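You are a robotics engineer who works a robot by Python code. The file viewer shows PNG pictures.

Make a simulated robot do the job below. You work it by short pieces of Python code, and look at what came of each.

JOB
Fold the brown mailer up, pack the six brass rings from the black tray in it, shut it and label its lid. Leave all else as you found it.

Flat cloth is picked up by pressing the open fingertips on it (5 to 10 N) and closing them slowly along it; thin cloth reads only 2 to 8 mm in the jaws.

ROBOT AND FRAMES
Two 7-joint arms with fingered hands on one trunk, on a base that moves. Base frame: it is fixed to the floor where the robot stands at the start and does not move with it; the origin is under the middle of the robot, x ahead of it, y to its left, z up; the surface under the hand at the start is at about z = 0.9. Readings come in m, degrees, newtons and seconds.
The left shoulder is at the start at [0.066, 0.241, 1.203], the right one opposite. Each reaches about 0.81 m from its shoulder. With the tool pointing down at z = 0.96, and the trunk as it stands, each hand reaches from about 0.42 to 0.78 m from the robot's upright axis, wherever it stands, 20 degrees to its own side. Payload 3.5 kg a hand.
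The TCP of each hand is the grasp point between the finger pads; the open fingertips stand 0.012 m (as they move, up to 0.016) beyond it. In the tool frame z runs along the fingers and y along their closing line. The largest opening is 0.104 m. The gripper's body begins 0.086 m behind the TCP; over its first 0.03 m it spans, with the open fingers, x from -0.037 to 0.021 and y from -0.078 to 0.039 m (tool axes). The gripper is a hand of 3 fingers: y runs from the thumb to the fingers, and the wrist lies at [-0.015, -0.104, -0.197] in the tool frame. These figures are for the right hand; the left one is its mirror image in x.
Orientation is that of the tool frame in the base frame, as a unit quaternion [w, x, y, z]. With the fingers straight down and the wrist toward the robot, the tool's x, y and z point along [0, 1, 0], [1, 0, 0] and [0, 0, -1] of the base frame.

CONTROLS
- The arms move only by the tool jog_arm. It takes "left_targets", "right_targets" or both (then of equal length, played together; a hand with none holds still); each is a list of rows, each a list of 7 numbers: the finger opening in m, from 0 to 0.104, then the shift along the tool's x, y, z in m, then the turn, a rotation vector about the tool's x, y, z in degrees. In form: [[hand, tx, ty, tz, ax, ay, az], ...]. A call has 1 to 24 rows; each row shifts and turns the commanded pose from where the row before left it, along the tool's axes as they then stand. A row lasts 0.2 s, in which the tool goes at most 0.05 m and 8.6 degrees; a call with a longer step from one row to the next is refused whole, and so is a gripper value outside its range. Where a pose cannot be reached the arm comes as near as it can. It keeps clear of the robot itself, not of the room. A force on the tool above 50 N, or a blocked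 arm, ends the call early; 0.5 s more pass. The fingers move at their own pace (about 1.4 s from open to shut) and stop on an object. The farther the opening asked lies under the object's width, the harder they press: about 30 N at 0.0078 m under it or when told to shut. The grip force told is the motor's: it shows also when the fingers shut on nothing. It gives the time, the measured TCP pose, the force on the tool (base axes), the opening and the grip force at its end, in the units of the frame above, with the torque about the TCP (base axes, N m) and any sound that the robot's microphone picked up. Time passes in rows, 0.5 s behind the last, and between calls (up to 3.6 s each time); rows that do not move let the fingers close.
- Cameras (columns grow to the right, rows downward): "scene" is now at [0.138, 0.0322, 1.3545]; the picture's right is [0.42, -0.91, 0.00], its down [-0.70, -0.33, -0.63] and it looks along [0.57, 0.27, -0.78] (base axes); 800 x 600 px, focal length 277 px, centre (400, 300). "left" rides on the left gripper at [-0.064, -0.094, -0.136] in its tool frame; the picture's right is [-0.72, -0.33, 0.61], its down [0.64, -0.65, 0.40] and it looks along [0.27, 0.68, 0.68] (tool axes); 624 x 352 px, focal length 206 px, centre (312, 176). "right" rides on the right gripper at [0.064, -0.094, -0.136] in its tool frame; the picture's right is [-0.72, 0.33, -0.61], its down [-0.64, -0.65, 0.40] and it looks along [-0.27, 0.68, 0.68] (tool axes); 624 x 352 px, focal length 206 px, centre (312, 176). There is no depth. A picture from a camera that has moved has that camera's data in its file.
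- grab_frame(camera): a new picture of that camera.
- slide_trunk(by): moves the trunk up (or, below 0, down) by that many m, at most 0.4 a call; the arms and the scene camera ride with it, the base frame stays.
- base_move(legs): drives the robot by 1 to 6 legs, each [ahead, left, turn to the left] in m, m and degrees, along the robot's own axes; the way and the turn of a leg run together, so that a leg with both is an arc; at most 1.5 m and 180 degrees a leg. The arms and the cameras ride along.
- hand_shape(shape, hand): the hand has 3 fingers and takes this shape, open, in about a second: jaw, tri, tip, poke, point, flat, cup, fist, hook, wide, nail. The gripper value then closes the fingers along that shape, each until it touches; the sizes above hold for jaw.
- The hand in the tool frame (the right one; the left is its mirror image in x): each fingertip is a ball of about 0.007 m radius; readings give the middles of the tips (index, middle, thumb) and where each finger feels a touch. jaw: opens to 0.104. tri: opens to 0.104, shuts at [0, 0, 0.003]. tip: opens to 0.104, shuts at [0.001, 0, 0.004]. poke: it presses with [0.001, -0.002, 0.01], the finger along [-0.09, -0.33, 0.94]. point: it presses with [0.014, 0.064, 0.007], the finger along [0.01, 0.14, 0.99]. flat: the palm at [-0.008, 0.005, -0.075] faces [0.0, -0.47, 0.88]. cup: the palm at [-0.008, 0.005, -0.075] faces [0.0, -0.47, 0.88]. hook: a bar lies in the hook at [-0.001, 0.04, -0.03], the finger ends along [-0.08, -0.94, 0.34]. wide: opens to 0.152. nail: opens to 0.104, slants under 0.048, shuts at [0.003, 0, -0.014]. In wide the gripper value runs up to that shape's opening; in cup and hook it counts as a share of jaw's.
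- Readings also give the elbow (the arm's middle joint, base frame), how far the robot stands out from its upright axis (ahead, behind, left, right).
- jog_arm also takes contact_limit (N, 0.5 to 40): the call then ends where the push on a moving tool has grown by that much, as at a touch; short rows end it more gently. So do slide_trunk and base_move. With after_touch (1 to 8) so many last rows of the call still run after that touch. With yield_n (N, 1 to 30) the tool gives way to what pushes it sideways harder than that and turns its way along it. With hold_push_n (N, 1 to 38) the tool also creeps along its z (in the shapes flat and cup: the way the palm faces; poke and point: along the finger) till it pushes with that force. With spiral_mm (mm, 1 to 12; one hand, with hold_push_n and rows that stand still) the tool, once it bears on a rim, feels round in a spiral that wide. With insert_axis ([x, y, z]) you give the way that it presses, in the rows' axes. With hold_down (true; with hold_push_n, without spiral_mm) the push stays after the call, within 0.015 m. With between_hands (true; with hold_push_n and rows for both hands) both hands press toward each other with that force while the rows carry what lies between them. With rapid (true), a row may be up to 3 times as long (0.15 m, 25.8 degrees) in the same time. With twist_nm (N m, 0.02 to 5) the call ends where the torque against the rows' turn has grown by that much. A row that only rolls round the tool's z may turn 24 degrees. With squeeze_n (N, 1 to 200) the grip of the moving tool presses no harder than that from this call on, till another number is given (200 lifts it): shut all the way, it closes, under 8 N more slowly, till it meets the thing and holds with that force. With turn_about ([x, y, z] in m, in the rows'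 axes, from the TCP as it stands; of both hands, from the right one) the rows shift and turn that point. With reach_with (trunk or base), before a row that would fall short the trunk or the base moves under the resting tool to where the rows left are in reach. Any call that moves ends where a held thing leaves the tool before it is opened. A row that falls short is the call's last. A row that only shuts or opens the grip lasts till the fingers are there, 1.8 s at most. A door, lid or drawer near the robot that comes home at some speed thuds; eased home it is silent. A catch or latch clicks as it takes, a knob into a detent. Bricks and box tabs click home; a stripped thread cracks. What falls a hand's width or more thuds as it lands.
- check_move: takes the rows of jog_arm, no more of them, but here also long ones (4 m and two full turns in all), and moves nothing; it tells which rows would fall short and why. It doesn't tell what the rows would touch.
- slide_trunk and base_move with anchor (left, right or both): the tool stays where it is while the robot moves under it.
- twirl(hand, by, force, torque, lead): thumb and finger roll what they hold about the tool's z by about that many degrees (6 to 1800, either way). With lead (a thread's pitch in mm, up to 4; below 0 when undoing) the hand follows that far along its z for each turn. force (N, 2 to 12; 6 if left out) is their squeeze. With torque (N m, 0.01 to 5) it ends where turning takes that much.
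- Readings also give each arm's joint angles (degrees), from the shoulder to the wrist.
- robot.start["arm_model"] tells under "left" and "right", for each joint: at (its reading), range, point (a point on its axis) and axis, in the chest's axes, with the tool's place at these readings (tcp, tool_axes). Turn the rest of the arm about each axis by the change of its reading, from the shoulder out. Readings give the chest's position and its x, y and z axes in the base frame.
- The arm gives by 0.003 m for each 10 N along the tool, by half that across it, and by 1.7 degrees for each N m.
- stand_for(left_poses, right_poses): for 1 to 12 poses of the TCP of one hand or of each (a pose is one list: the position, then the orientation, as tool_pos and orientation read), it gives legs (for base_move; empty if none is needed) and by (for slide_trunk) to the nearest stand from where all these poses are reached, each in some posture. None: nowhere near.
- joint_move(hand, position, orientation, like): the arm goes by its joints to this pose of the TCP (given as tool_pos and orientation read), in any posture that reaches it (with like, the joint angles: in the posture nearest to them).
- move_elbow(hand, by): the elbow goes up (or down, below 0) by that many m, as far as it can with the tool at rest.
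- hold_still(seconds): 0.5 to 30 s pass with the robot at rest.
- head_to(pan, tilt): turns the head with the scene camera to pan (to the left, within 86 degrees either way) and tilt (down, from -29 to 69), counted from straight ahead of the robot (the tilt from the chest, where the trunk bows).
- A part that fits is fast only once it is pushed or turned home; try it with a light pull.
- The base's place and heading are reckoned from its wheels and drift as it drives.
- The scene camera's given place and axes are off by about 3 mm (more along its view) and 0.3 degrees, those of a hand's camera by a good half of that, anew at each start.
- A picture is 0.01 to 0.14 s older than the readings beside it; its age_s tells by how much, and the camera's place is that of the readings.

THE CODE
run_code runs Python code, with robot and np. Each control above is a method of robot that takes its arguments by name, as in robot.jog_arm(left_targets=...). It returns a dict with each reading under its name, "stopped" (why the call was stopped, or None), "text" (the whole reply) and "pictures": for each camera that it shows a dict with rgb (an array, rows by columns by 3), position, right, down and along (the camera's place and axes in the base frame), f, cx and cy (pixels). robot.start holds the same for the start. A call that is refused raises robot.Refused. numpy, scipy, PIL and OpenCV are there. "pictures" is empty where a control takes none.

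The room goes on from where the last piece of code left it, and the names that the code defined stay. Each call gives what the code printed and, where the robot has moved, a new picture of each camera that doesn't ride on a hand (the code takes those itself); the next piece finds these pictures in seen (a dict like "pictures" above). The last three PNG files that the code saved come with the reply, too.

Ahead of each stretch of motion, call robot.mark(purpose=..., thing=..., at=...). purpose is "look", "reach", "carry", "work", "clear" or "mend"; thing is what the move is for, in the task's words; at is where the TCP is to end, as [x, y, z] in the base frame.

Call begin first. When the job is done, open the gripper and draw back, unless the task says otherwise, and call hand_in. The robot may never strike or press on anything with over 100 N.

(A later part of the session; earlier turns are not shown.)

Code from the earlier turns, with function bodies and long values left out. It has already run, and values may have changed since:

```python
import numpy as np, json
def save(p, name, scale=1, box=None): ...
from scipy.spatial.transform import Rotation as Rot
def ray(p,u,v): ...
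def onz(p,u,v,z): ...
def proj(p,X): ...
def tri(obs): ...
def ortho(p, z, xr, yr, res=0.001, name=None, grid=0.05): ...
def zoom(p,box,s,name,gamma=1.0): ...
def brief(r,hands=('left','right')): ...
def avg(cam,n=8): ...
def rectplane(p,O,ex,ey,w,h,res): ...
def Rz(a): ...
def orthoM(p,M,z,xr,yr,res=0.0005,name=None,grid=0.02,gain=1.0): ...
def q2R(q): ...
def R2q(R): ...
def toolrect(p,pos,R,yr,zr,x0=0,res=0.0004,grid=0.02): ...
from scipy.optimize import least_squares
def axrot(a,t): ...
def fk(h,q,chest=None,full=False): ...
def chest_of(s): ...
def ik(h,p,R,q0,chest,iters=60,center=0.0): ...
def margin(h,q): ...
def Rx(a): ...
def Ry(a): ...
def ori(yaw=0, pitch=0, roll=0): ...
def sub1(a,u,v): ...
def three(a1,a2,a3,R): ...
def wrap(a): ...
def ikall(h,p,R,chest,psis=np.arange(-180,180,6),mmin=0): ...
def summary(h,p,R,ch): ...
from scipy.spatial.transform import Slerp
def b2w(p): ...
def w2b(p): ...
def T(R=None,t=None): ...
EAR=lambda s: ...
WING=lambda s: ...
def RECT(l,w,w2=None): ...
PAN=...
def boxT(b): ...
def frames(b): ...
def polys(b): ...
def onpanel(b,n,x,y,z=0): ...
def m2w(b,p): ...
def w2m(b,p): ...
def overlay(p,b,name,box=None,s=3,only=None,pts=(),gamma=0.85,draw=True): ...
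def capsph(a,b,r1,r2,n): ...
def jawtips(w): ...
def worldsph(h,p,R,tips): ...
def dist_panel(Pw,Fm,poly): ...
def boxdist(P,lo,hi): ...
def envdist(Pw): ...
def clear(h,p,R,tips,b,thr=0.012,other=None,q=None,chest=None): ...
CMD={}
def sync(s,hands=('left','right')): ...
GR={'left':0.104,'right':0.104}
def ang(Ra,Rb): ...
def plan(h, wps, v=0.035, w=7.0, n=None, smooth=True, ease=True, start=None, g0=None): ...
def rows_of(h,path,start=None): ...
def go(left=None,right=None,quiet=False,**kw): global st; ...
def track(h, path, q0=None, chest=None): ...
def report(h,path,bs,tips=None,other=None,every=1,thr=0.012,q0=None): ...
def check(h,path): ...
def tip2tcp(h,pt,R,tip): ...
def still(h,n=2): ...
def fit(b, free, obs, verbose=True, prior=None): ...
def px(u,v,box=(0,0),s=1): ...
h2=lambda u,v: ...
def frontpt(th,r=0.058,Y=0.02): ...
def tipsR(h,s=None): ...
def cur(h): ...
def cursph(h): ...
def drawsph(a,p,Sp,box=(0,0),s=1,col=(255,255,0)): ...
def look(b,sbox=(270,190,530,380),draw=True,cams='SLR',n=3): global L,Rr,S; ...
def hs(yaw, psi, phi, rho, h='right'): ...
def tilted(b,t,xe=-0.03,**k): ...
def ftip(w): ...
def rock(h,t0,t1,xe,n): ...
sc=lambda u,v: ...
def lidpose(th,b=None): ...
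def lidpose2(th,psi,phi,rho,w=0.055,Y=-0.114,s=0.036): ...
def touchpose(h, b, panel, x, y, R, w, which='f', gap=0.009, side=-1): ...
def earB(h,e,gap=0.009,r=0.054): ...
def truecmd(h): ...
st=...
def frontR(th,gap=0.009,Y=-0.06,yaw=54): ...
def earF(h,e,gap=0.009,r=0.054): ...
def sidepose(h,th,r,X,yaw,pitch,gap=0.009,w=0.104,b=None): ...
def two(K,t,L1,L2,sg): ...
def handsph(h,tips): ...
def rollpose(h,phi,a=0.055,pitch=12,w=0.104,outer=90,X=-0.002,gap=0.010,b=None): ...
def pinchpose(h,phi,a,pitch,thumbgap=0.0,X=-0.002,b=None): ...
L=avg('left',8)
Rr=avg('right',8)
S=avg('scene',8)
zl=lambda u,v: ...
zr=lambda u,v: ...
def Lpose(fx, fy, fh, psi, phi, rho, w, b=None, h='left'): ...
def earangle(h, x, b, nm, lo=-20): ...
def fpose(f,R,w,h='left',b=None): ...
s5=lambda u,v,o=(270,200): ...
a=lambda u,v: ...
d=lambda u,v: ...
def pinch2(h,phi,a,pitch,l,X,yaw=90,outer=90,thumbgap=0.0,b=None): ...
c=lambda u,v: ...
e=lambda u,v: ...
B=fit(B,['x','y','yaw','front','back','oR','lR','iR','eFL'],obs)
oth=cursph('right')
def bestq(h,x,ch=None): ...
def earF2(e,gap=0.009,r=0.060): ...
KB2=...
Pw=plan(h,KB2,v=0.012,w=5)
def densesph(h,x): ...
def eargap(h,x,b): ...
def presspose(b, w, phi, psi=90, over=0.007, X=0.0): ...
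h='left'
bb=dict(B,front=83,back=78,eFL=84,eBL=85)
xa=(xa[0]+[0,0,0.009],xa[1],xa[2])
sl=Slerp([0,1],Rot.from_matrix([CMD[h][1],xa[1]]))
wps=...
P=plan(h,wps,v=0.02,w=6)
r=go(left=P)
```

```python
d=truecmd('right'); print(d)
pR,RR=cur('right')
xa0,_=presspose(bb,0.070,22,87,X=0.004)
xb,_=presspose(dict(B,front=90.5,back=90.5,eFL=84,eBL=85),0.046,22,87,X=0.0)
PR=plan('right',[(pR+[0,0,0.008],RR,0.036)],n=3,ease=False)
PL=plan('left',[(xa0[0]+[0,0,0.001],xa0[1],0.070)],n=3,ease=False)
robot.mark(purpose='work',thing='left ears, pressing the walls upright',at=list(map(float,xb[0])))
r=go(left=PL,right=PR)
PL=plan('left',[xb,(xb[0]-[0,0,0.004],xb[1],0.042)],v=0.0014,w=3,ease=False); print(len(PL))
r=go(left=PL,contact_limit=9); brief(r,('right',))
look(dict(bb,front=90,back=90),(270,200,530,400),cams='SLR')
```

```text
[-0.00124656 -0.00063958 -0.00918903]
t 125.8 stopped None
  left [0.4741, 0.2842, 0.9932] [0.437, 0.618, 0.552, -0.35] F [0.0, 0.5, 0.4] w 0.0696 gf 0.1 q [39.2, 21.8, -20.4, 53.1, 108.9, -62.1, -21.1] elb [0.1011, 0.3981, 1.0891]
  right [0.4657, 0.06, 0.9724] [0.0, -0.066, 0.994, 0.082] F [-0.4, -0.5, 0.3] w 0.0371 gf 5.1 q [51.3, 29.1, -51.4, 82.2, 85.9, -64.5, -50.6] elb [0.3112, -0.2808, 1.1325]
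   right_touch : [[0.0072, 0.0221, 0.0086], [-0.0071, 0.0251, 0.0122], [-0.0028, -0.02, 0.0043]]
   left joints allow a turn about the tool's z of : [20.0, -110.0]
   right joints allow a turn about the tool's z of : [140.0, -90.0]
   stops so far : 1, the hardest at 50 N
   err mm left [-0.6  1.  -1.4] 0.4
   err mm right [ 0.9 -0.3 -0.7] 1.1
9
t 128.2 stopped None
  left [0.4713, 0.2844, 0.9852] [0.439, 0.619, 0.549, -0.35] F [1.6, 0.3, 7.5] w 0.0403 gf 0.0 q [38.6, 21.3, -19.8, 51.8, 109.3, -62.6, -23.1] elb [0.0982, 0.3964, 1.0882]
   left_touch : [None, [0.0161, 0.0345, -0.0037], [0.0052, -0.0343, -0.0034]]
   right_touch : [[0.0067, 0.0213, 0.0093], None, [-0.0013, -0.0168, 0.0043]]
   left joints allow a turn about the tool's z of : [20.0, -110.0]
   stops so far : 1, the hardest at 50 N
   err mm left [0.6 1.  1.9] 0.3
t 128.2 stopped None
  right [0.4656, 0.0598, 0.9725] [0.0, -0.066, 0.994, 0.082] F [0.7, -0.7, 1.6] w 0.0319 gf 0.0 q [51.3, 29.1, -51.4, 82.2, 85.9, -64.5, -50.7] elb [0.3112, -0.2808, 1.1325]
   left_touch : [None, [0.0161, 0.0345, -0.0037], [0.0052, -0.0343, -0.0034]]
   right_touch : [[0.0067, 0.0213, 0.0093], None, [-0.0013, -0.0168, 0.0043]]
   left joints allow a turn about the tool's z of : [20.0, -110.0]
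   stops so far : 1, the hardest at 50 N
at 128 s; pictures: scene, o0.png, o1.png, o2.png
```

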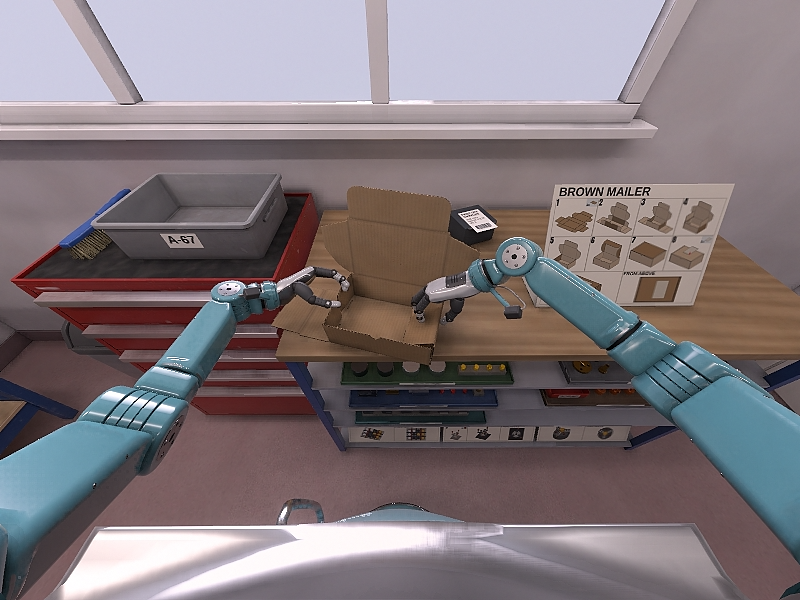

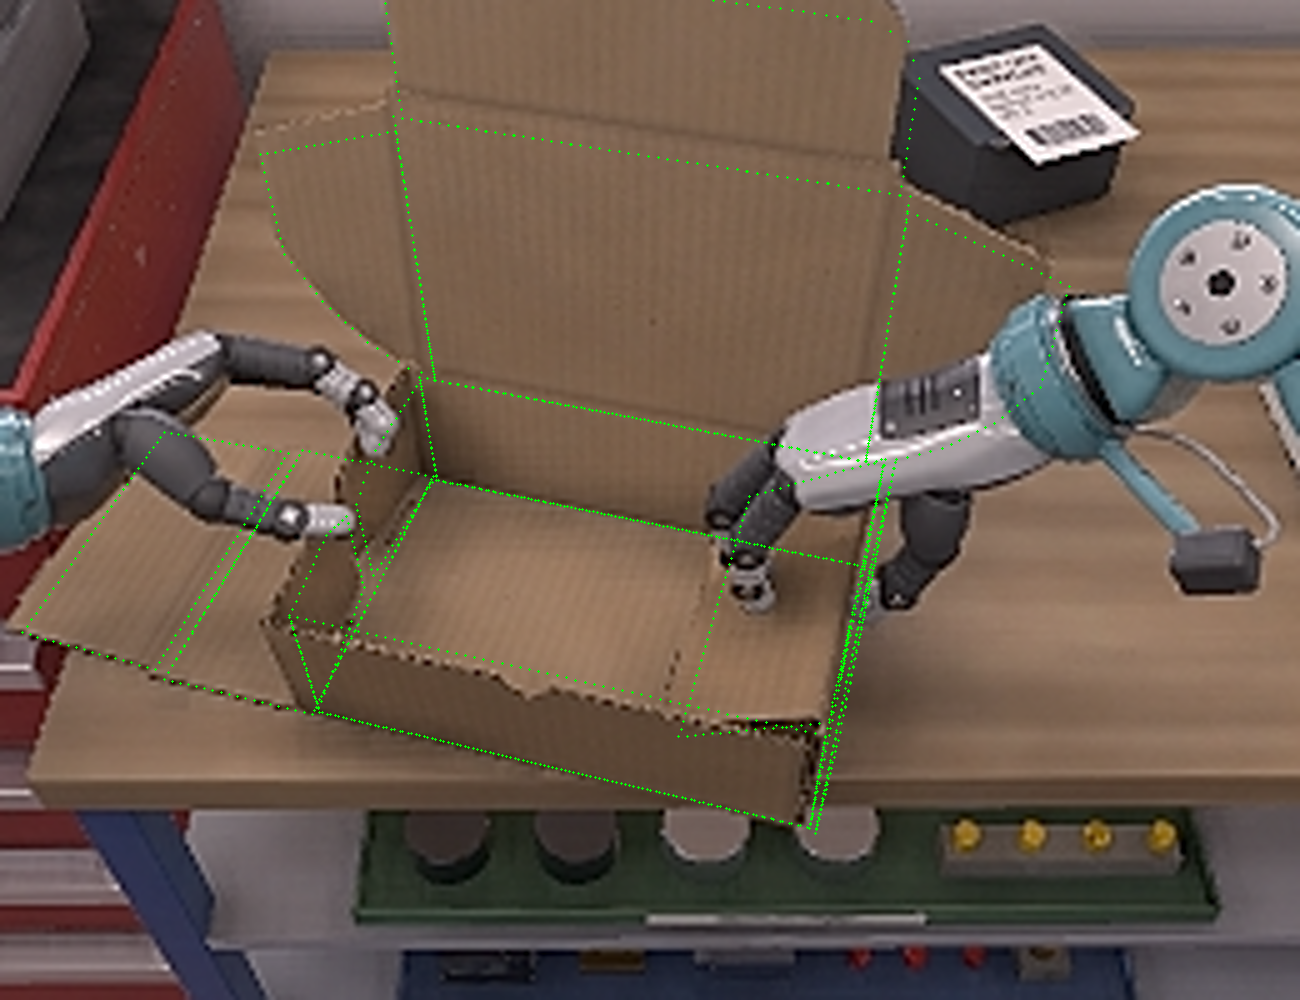

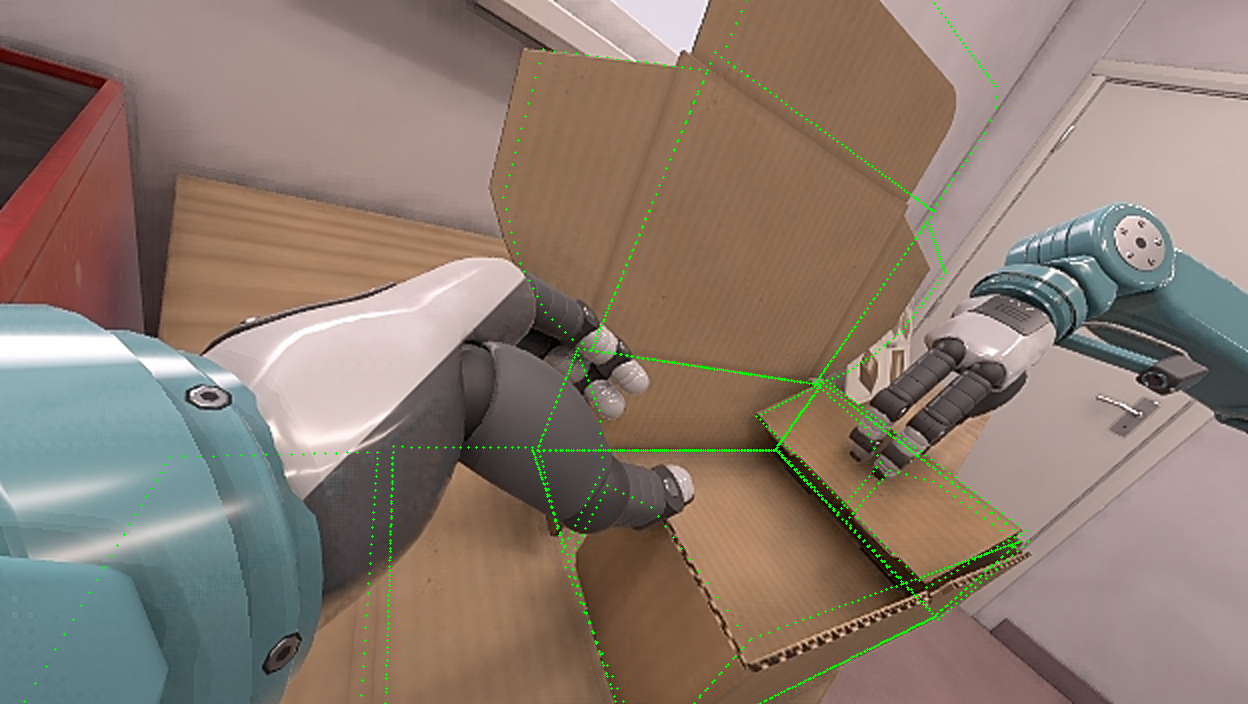

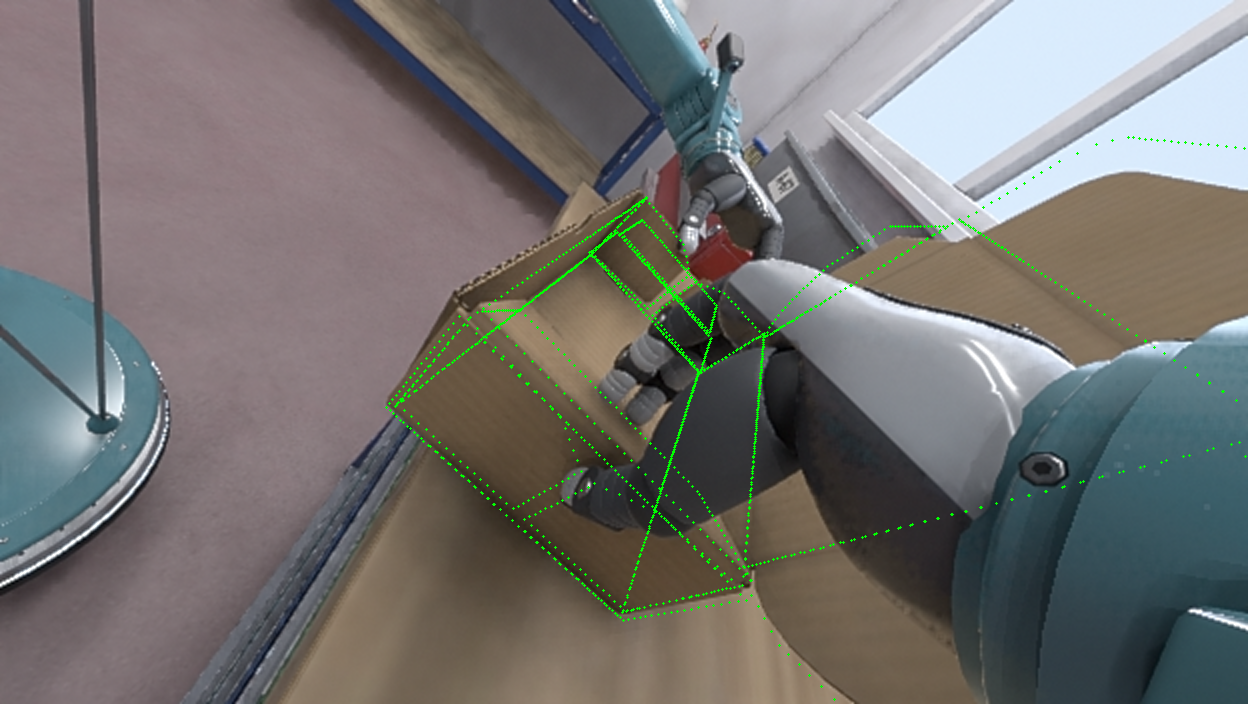

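```python
zoom(Rr,(170,80,400,330),5,'z1.png',0.8)
zoom(L,(260,160,540,352),5,'z2.png',0.7)
zoom(S,(290,260,460,375),8,'z3.png',0.8)
```

```text
at 128 s; pictures: z1.png, z2.png, z3.png
```

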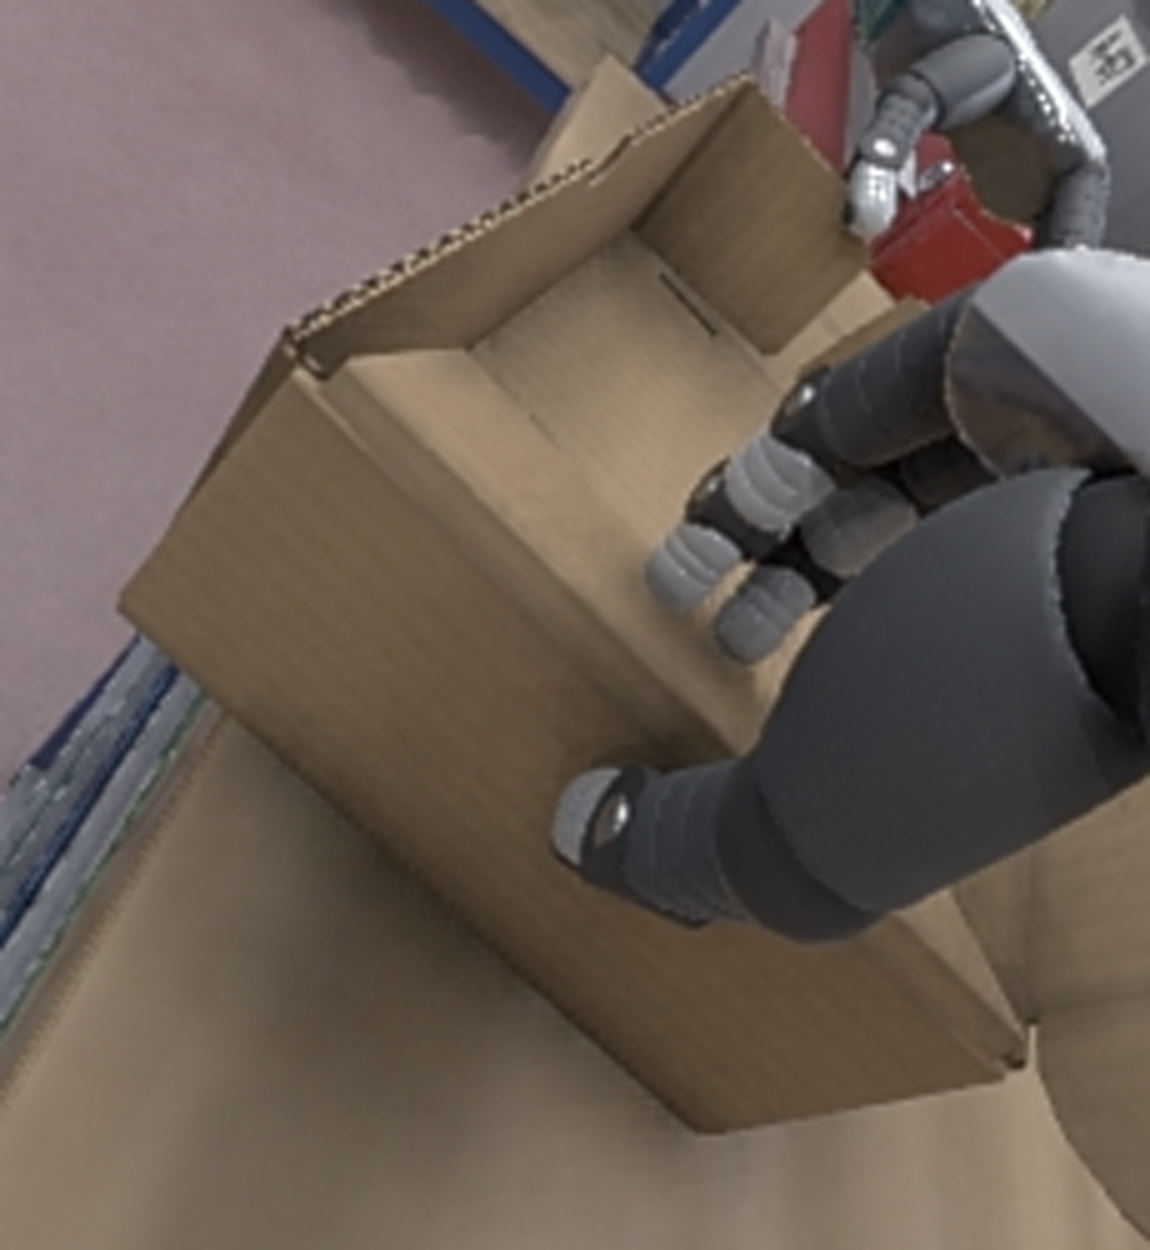

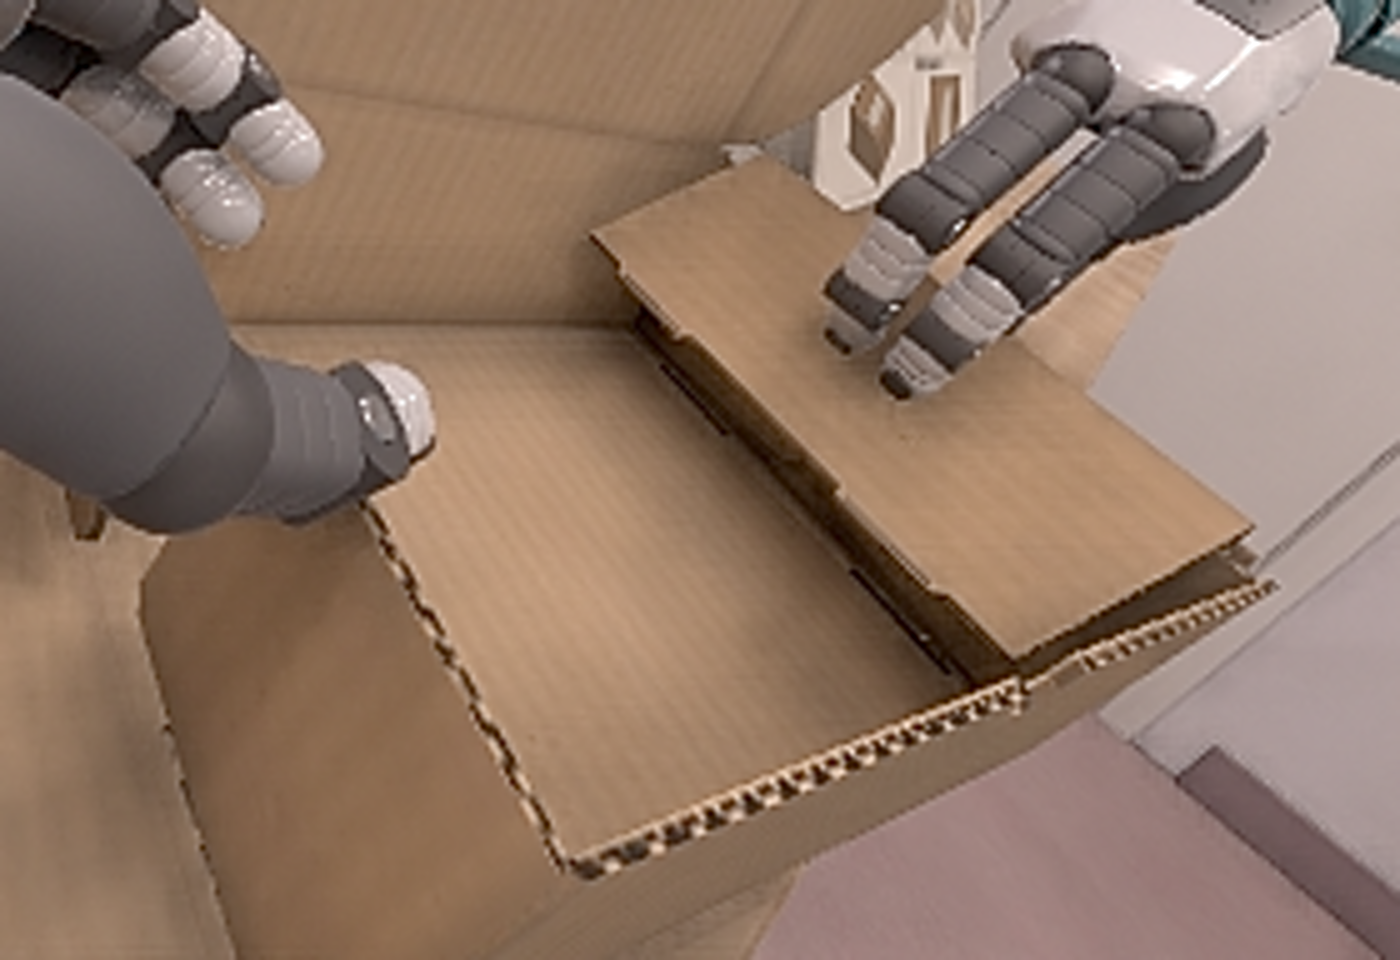

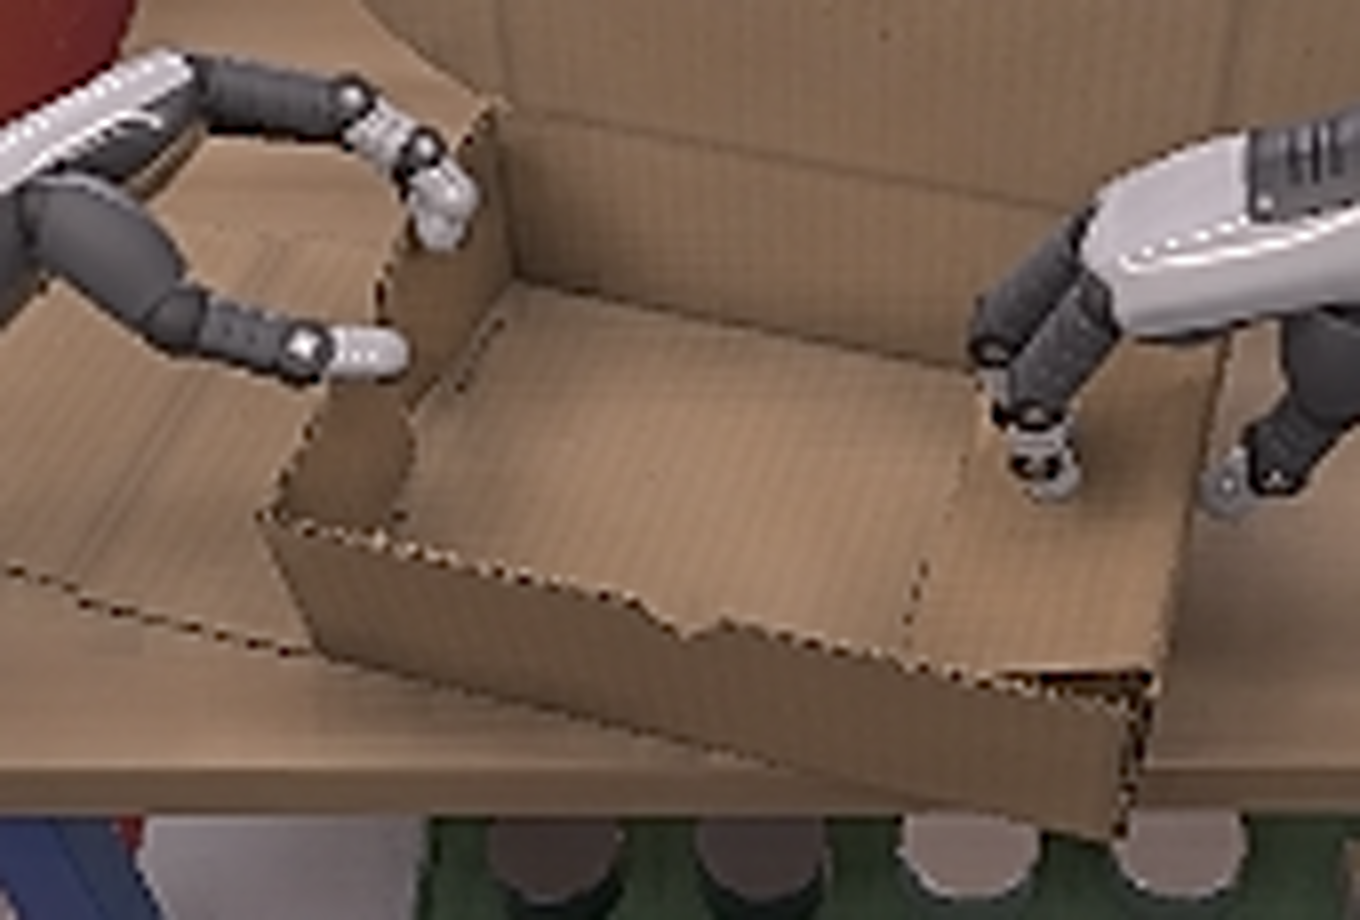

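```python
c=lambda u,v:px(u,v,(170,80),5); d=lambda u,v:px(u,v,(260,160),5); a=lambda u,v:px(u,v,(290,260),8)
obs=[(Rr,'oR',(0,-0.08),c(122,603)),(Rr,'oR',(0,0.08),c(703,1128)),(Rr,'oR',(0.078,-0.08),c(300,368)),(Rr,'iR',(0,-0.076),c(347,360)),(Rr,'iR',(0.075,-0.073),c(468,350)),(Rr,'front',(0.076,0.1185),c(288,333)),(Rr,'front',(0.076,-0.1185),c(745,78)),(Rr,'base',(-0.078,0.1185),c(632,230)),(Rr,'back',(0.077,-0.1185),c(1020,1063)),
(L,'iR',(0.075,0.073),d(592,235)),(L,'iR',(0.075,-0.073),d(1015,658)),(L,'iR',(0,-0.076),d(1252,527)),(L,'iR',(0,0.076),d(762,155)),(L,'front',(0.076,0.1185),d(1272,585)),(L,'front',(0.076,-0.1185),d(575,868)),(L,'base',(0.078,-0.1185),d(632,323)),(L,'back',(0.077,-0.11),d(725,147)),(L,'eFL',(0.074,0.003),d(142,590)),(L,'eBL',(0.074,-0.003),d(90,538)),
(L,'wL',(0.069,-0.122),h2(524,48)),(L,'lid',(0.153,-0.11),h2(908,200)),
(S,'front',(0,0.1185),a(1120,838)),(S,'front',(0,-0.1185),a(325,655)),(S,'front',(0.076,-0.1185),a(262,515)),(S,'back',(0,0.1185),a(515,275))]
B2=fit(dict(B,eFL=84,eBL=80),['x','y','yaw','front','back','oR','lR','iR','eFL','eBL','lid'],obs)
for h in ('left','right'):
    p,R=cur(h); t=np.array(st[h+'_fingertips'])
    print(h,np.round([w2m(B2,p+R@x) for x in t],4), GR[h], [None if x is None else np.round(w2m(B2,p+R@x),4) for x in st[h+'_touch']])
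```

```text
{'x': 0.4703, 'y': 0.1698, 'yaw': -0.8, 'front': 84.8, 'back': 85.0, 'oR': 86.6, 'lR': 57.6, 'iR': 64.9, 'eFL': 90.2, 'eBL': 84.2, 'lid': -0.0} res [[1.9, -1.6], [0.8, 0.3], [0.2, 1.2], [2.5, 0.6], [0.6, 0.3], [3.1, 0.8], [2.9, 0.2], [0.1, 1.4], [1.1, 0.2], [-0.4, -0.1], [0.8, 2.2], [2.2, 2.3], [0.8, 0.4], [2.3, 1.3], [0.4, 0.1], [0.4, 1.5], [-0.9, 1.0], [-0.0, -0.1], [0.0, 2.6], [-0.3, 0.4], [0.0, 2.4], [-0.5, 1.0], [1.5, -0.3], [1.7, 0.4], [2.0, 1.2]]
left [[ 0.0261  0.1084  0.0939]
 [ 0.0273  0.116   0.0788]
 [-0.0267  0.1109  0.081 ]] 0.042 [None, array([0.0357, 0.1241, 0.0773]), array([-0.0338,  0.1197,  0.0762])]
right [[-0.0129 -0.0858  0.0727]
 [ 0.0033 -0.0829  0.0728]
 [-0.0006 -0.1333  0.0658]] 0.036 [array([-0.013 , -0.0887,  0.0667]), None, array([ 0.0004, -0.1255,  0.0655])]
at 128 s; pictures: none, as the robot has not moved
```

```python
B=dict(B2,x=0.4703,y=0.1705)
p,R=CMD['left']
PL=plan('left',[(p-[0,0,0.004],R,0.036)],n=3,ease=False)
r=go(left=PL,contact_limit=8)
L=avg('left',3)
obs=[]
overlay(L,dict(B,front=88,back=88),'o1.png',s=2)
```

```text
t 129.6 stopped stopped in row 3 (left hand): the held thing left the tool; the commanded pose is now the measured one
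  left [0.4705, 0.2842, 0.9845] [0.442, 0.621, 0.547, -0.347] F [-0.2, -0.2, 7.0] w 0.035 gf 0.1 q [38.5, 21.0, -19.4, 51.3, 109.5, -62.8, -24.3] elb [0.0989, 0.396, 1.0873]
   left_touch : [None, [0.0168, 0.0388, -0.004], [0.005, -0.0305, -0.0042]]
   right_touch : [[0.0062, 0.0202, 0.009], None, [-0.001, -0.0169, 0.0051]]
   left joints allow a turn about the tool's z of : [20.0, -110.0]
   stops so far : 1, the hardest at 50 N
   stopped in row 3 (left hand) : the held thing left the tool; the commanded pose is now the measured one
   err mm left [0. 0. 0.] 0.0
at 130 s; pictures: scene, o1.png
```

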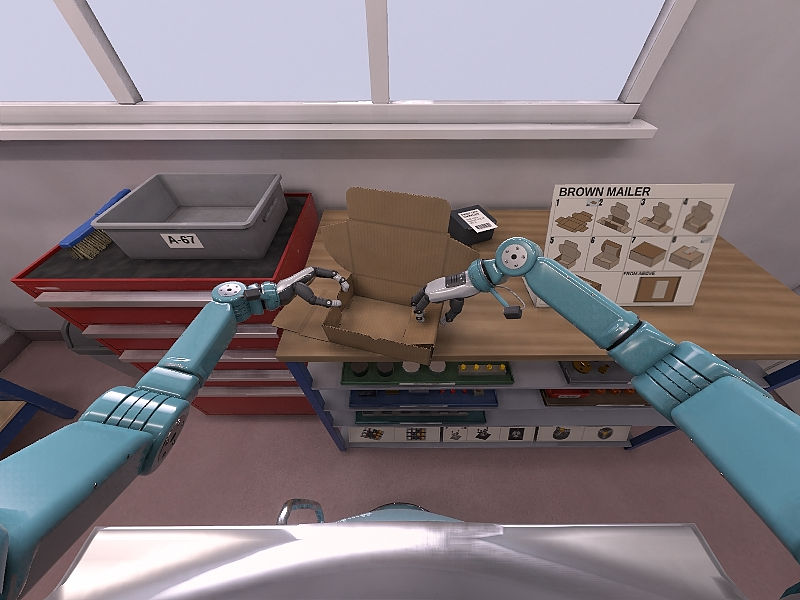

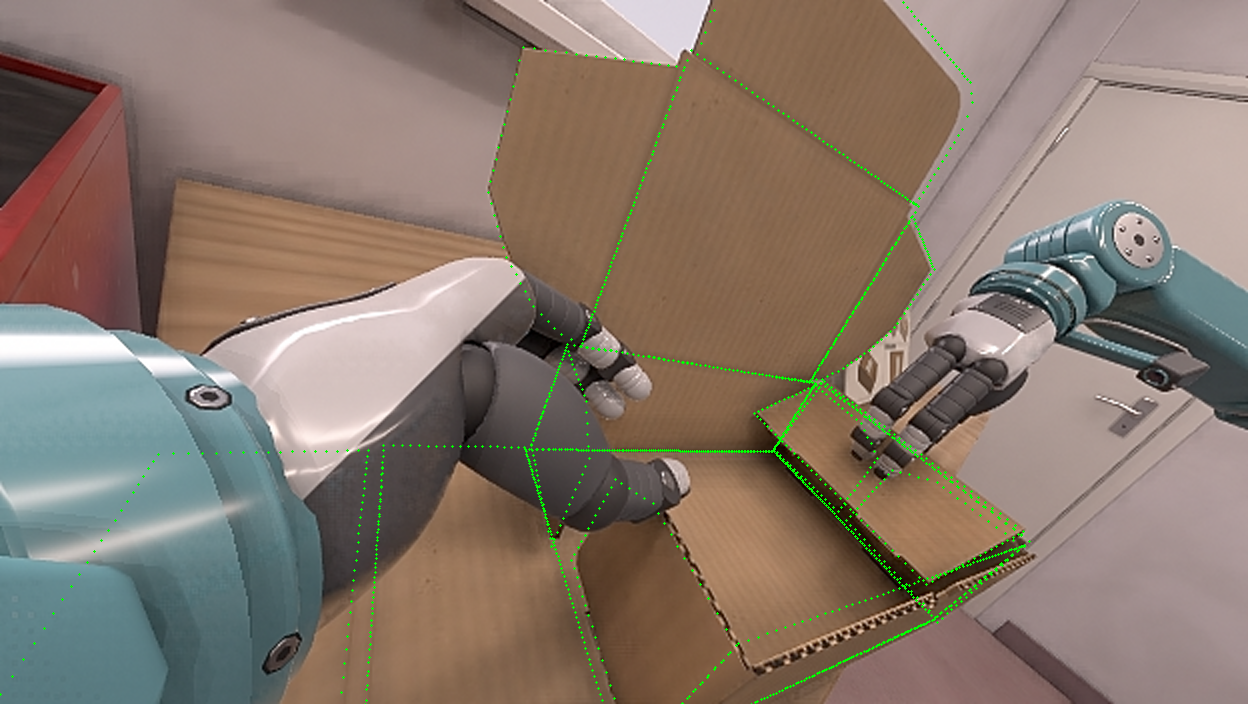

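```python
print(truecmd('left'),truecmd('right'))
KR=[pinch2('right',*k) for k in [(136,0.042,9,60,-0.008,96,89),(151,0.044,7,63,-0.009,93,90),(166,0.046,4,68,-0.010,91,90),(180,0.047,2,75,-0.010,90,90)]]
wps=[k[0] for k in KR]; wps[-1]=(wps[-1][0],wps[-1][1],0.005)
GR['right']=0.034
P=plan('right',wps,v=0.0045,w=3); print(len(P))
pl,Rl=cur('left'); PL=[(pl-[0,0,0.0045],Rl,0.036)]
robot.mark(purpose='work',thing='right inner panel of the mailer',at=list(map(float,P[-1][0])))
r=go(right=P,left=PL,contact_limit=16,squeeze_n=14)
look(dict(B,oR=90,lR=75,iR=105),(270,200,530,400),cams='SL'); overlay(Rr,dict(B,oR=90,lR=60,iR=120),'o2.png',(130,40,430,330),4,draw=False)
```

```text
[ 0.00052072 -0.00029985 -0.00322521] [1.09176912e-04 8.90628649e-05 3.64355957e-04]
11
t 132.6 stopped None
  left [0.4725, 0.2844, 0.984] [0.441, 0.62, 0.548, -0.348] F [3.6, -0.5, 10.4] w 0.0349 gf 0.1 q [39.0, 20.9, -19.5, 50.6, 109.5, -62.9, -24.2] elb [0.1002, 0.3937, 1.0897]
  right [0.4571, 0.0521, 0.9425] [0.0, 0.007, 1.0, 0.02] F [1.1, -2.6, 8.3] w 0.0218 gf 13.8 q [49.6, 29.7, -55.2, 86.2, 74.2, -61.9, -35.8] elb [0.3045, -0.2826, 1.1274]
   left_touch : [None, [0.0167, 0.037, -0.0039], [0.0058, -0.033, -0.0038]]
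   right_touch : [[0.0065, 0.0111, 0.0029], [-0.0109, 0.0111, 0.0036], [0.0, -0.0065, 0.0008]]
   left joints allow a turn about the tool's z of : [10.0, -110.0]
   right joints allow a turn about the tool's z of : [140.0, -80.0]
   stops so far : 1, the hardest at 50 N
   err mm left [2.  0.2 4. ] 0.2
   err mm right [ 0.8 -0.8  4.6] 0.3
at 133 s; pictures: scene, o0.png, o1.png, o2.png
```

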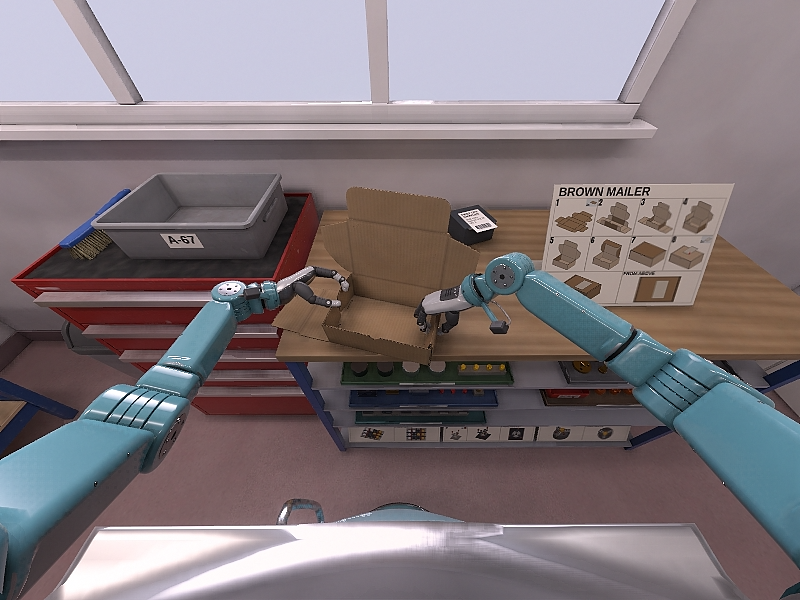

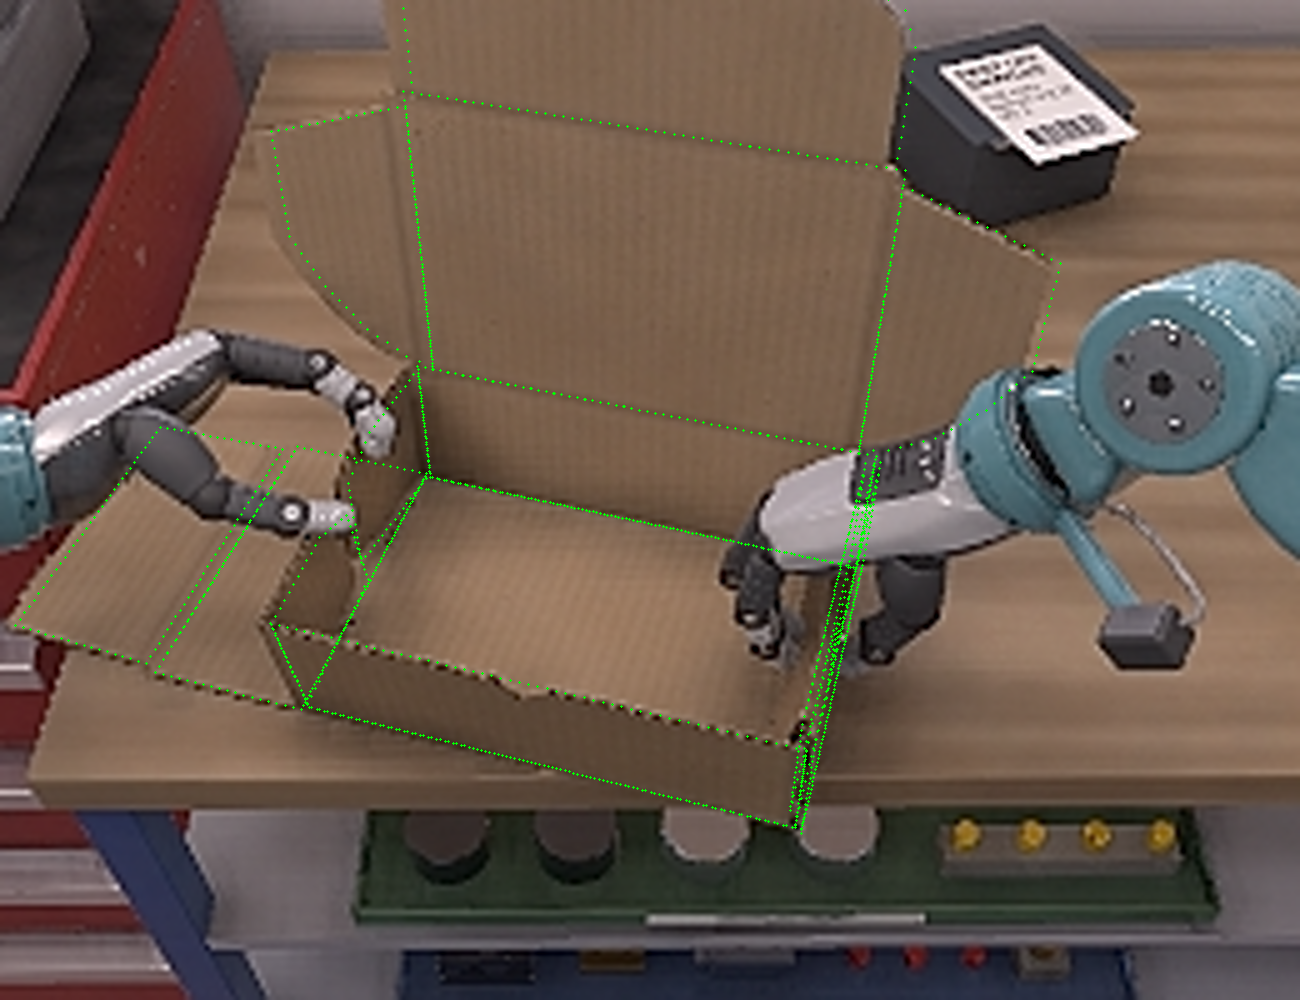

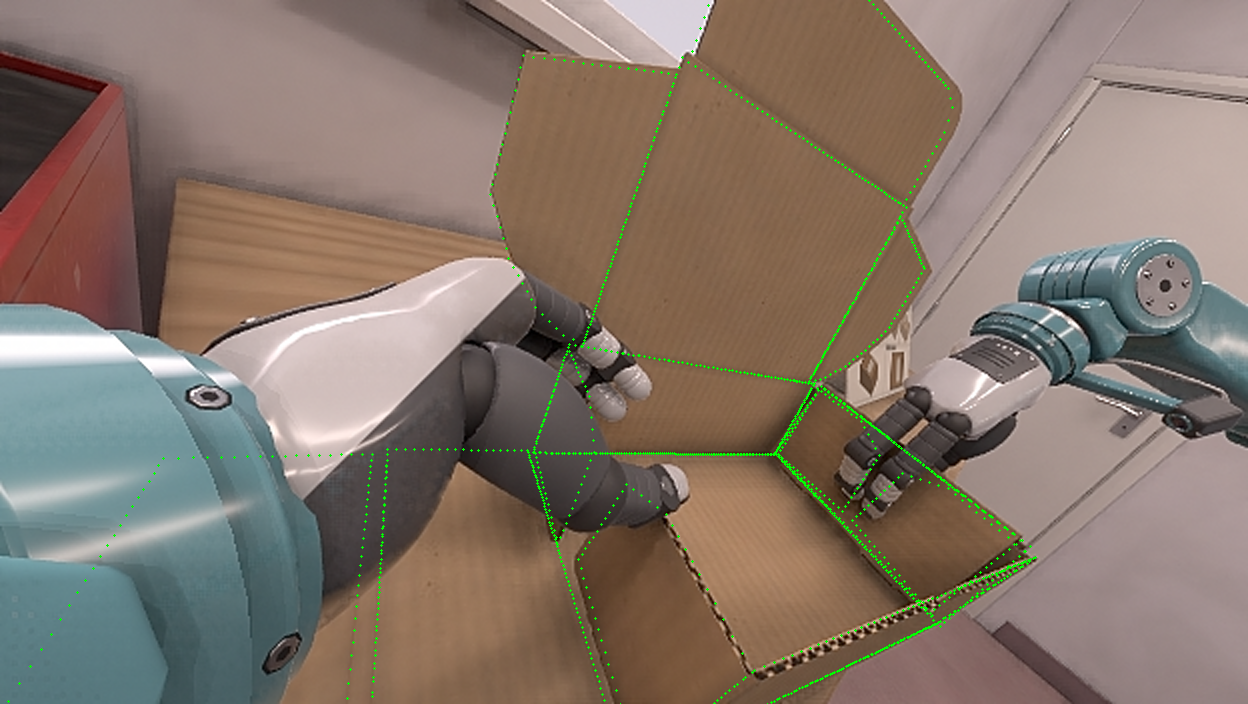

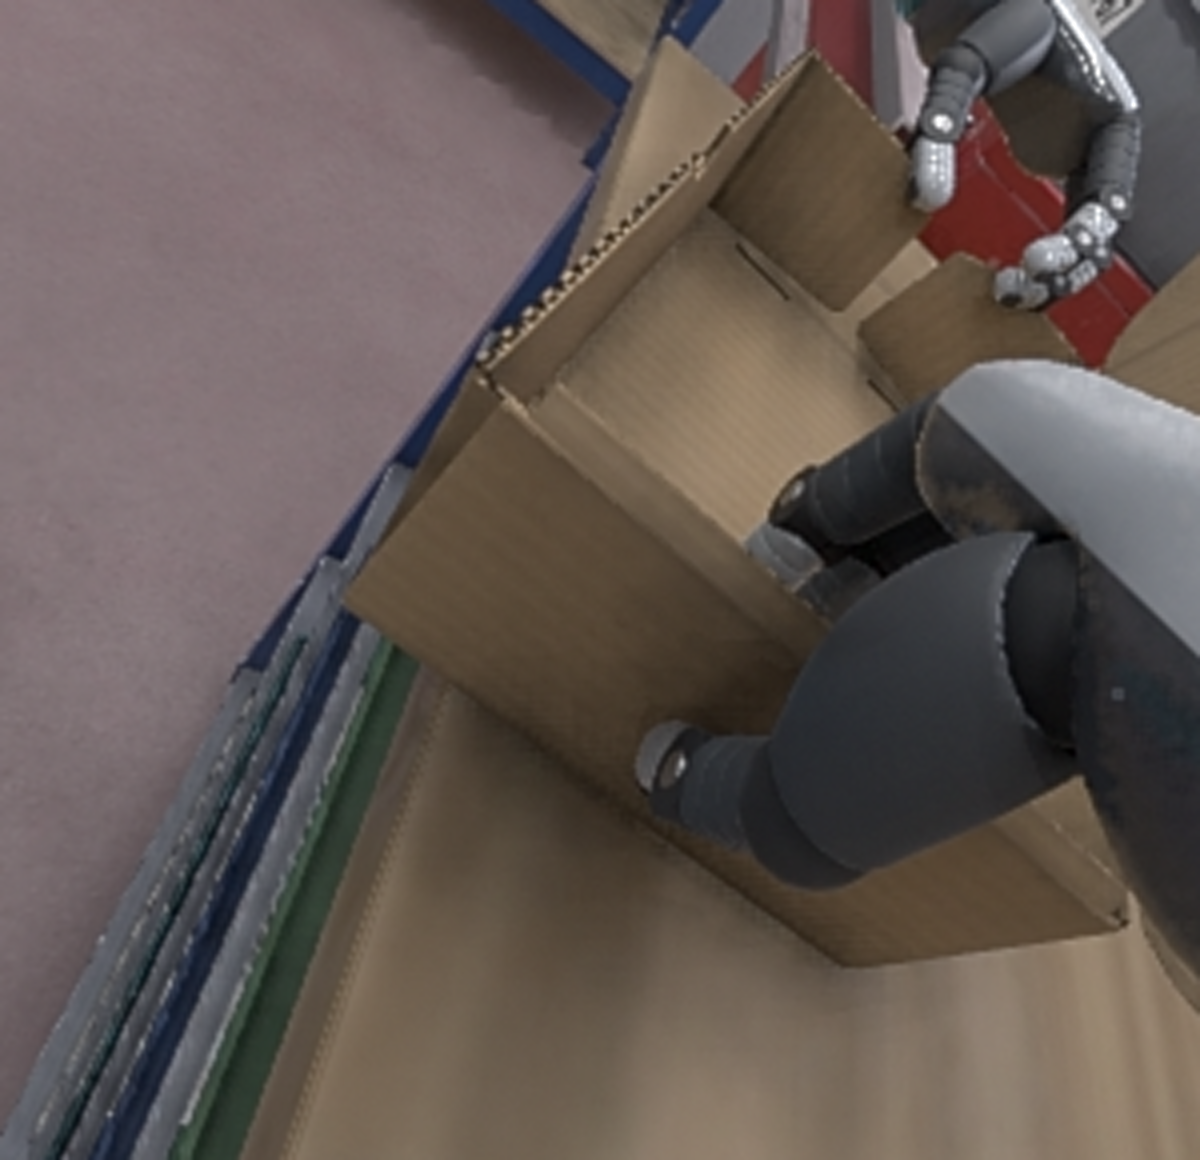

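```python
L=avg('left',10)
zoom(L,(370,175,530,325),8,'z2.png',0.55)
zoom(S,(400,295,460,370),14,'z3.png',0.7)
print(st['text'][-900:])
p,R=cur('right'); print([None if x is None else np.round(w2m(B,p+R@x),4) for x in st['right_touch']])
```

```text
1.0, 0.02]
right_wrist_force: [1.1, -2.6, 8.3]
right_torque: [-0.03, 0.0, -0.01]
right_gripper_width: 0.0218
right_finger_force: 13.8
right_shape: jaw
right_fingertips: [[0.0055, 0.015, 0.0026], [-0.011, 0.017, 0.0032], [-0.0004, -0.0118, 0.0005]]
right_touch: [[0.0065, 0.0111, 0.0029], [-0.0109, 0.0111, 0.0036], [0.0, -0.0065, 0.0008]]
right_joint angles: [49.6, 29.7, -55.2, 86.2, 74.2, -61.9, -35.8]
right_elbow: [0.3045, -0.2826, 1.1274]
left joints allow a turn about the tool's z of: [10.0, -110.0]
right joints allow a turn about the tool's z of: [140.0, -80.0]
trunk travel left (down, up): [-0.4, 0.354]
robot x, y, heading: [-0.0346, 0.0113, 15.2]
stands out: [0.628, 0.24, 0.407, 0.447]
chest position: [-0.0137, 0.0124, 1.3067]
chest axes: [[0.9641, 0.2584, -0.0605], [-0.2589, 0.9659, 0.0005], [0.0585, 0.0152, 0.9982]]
head pan, tilt: [-0.1, 48.1]
stops so far: 1, the hardest at 50 N
[array([-0.0181, -0.1074,  0.04  ]), array([-0.0007, -0.1073,  0.0393]), array([-0.0117, -0.125 ,  0.0414])]
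at 133 s; pictures: z2.png, z3.png
```

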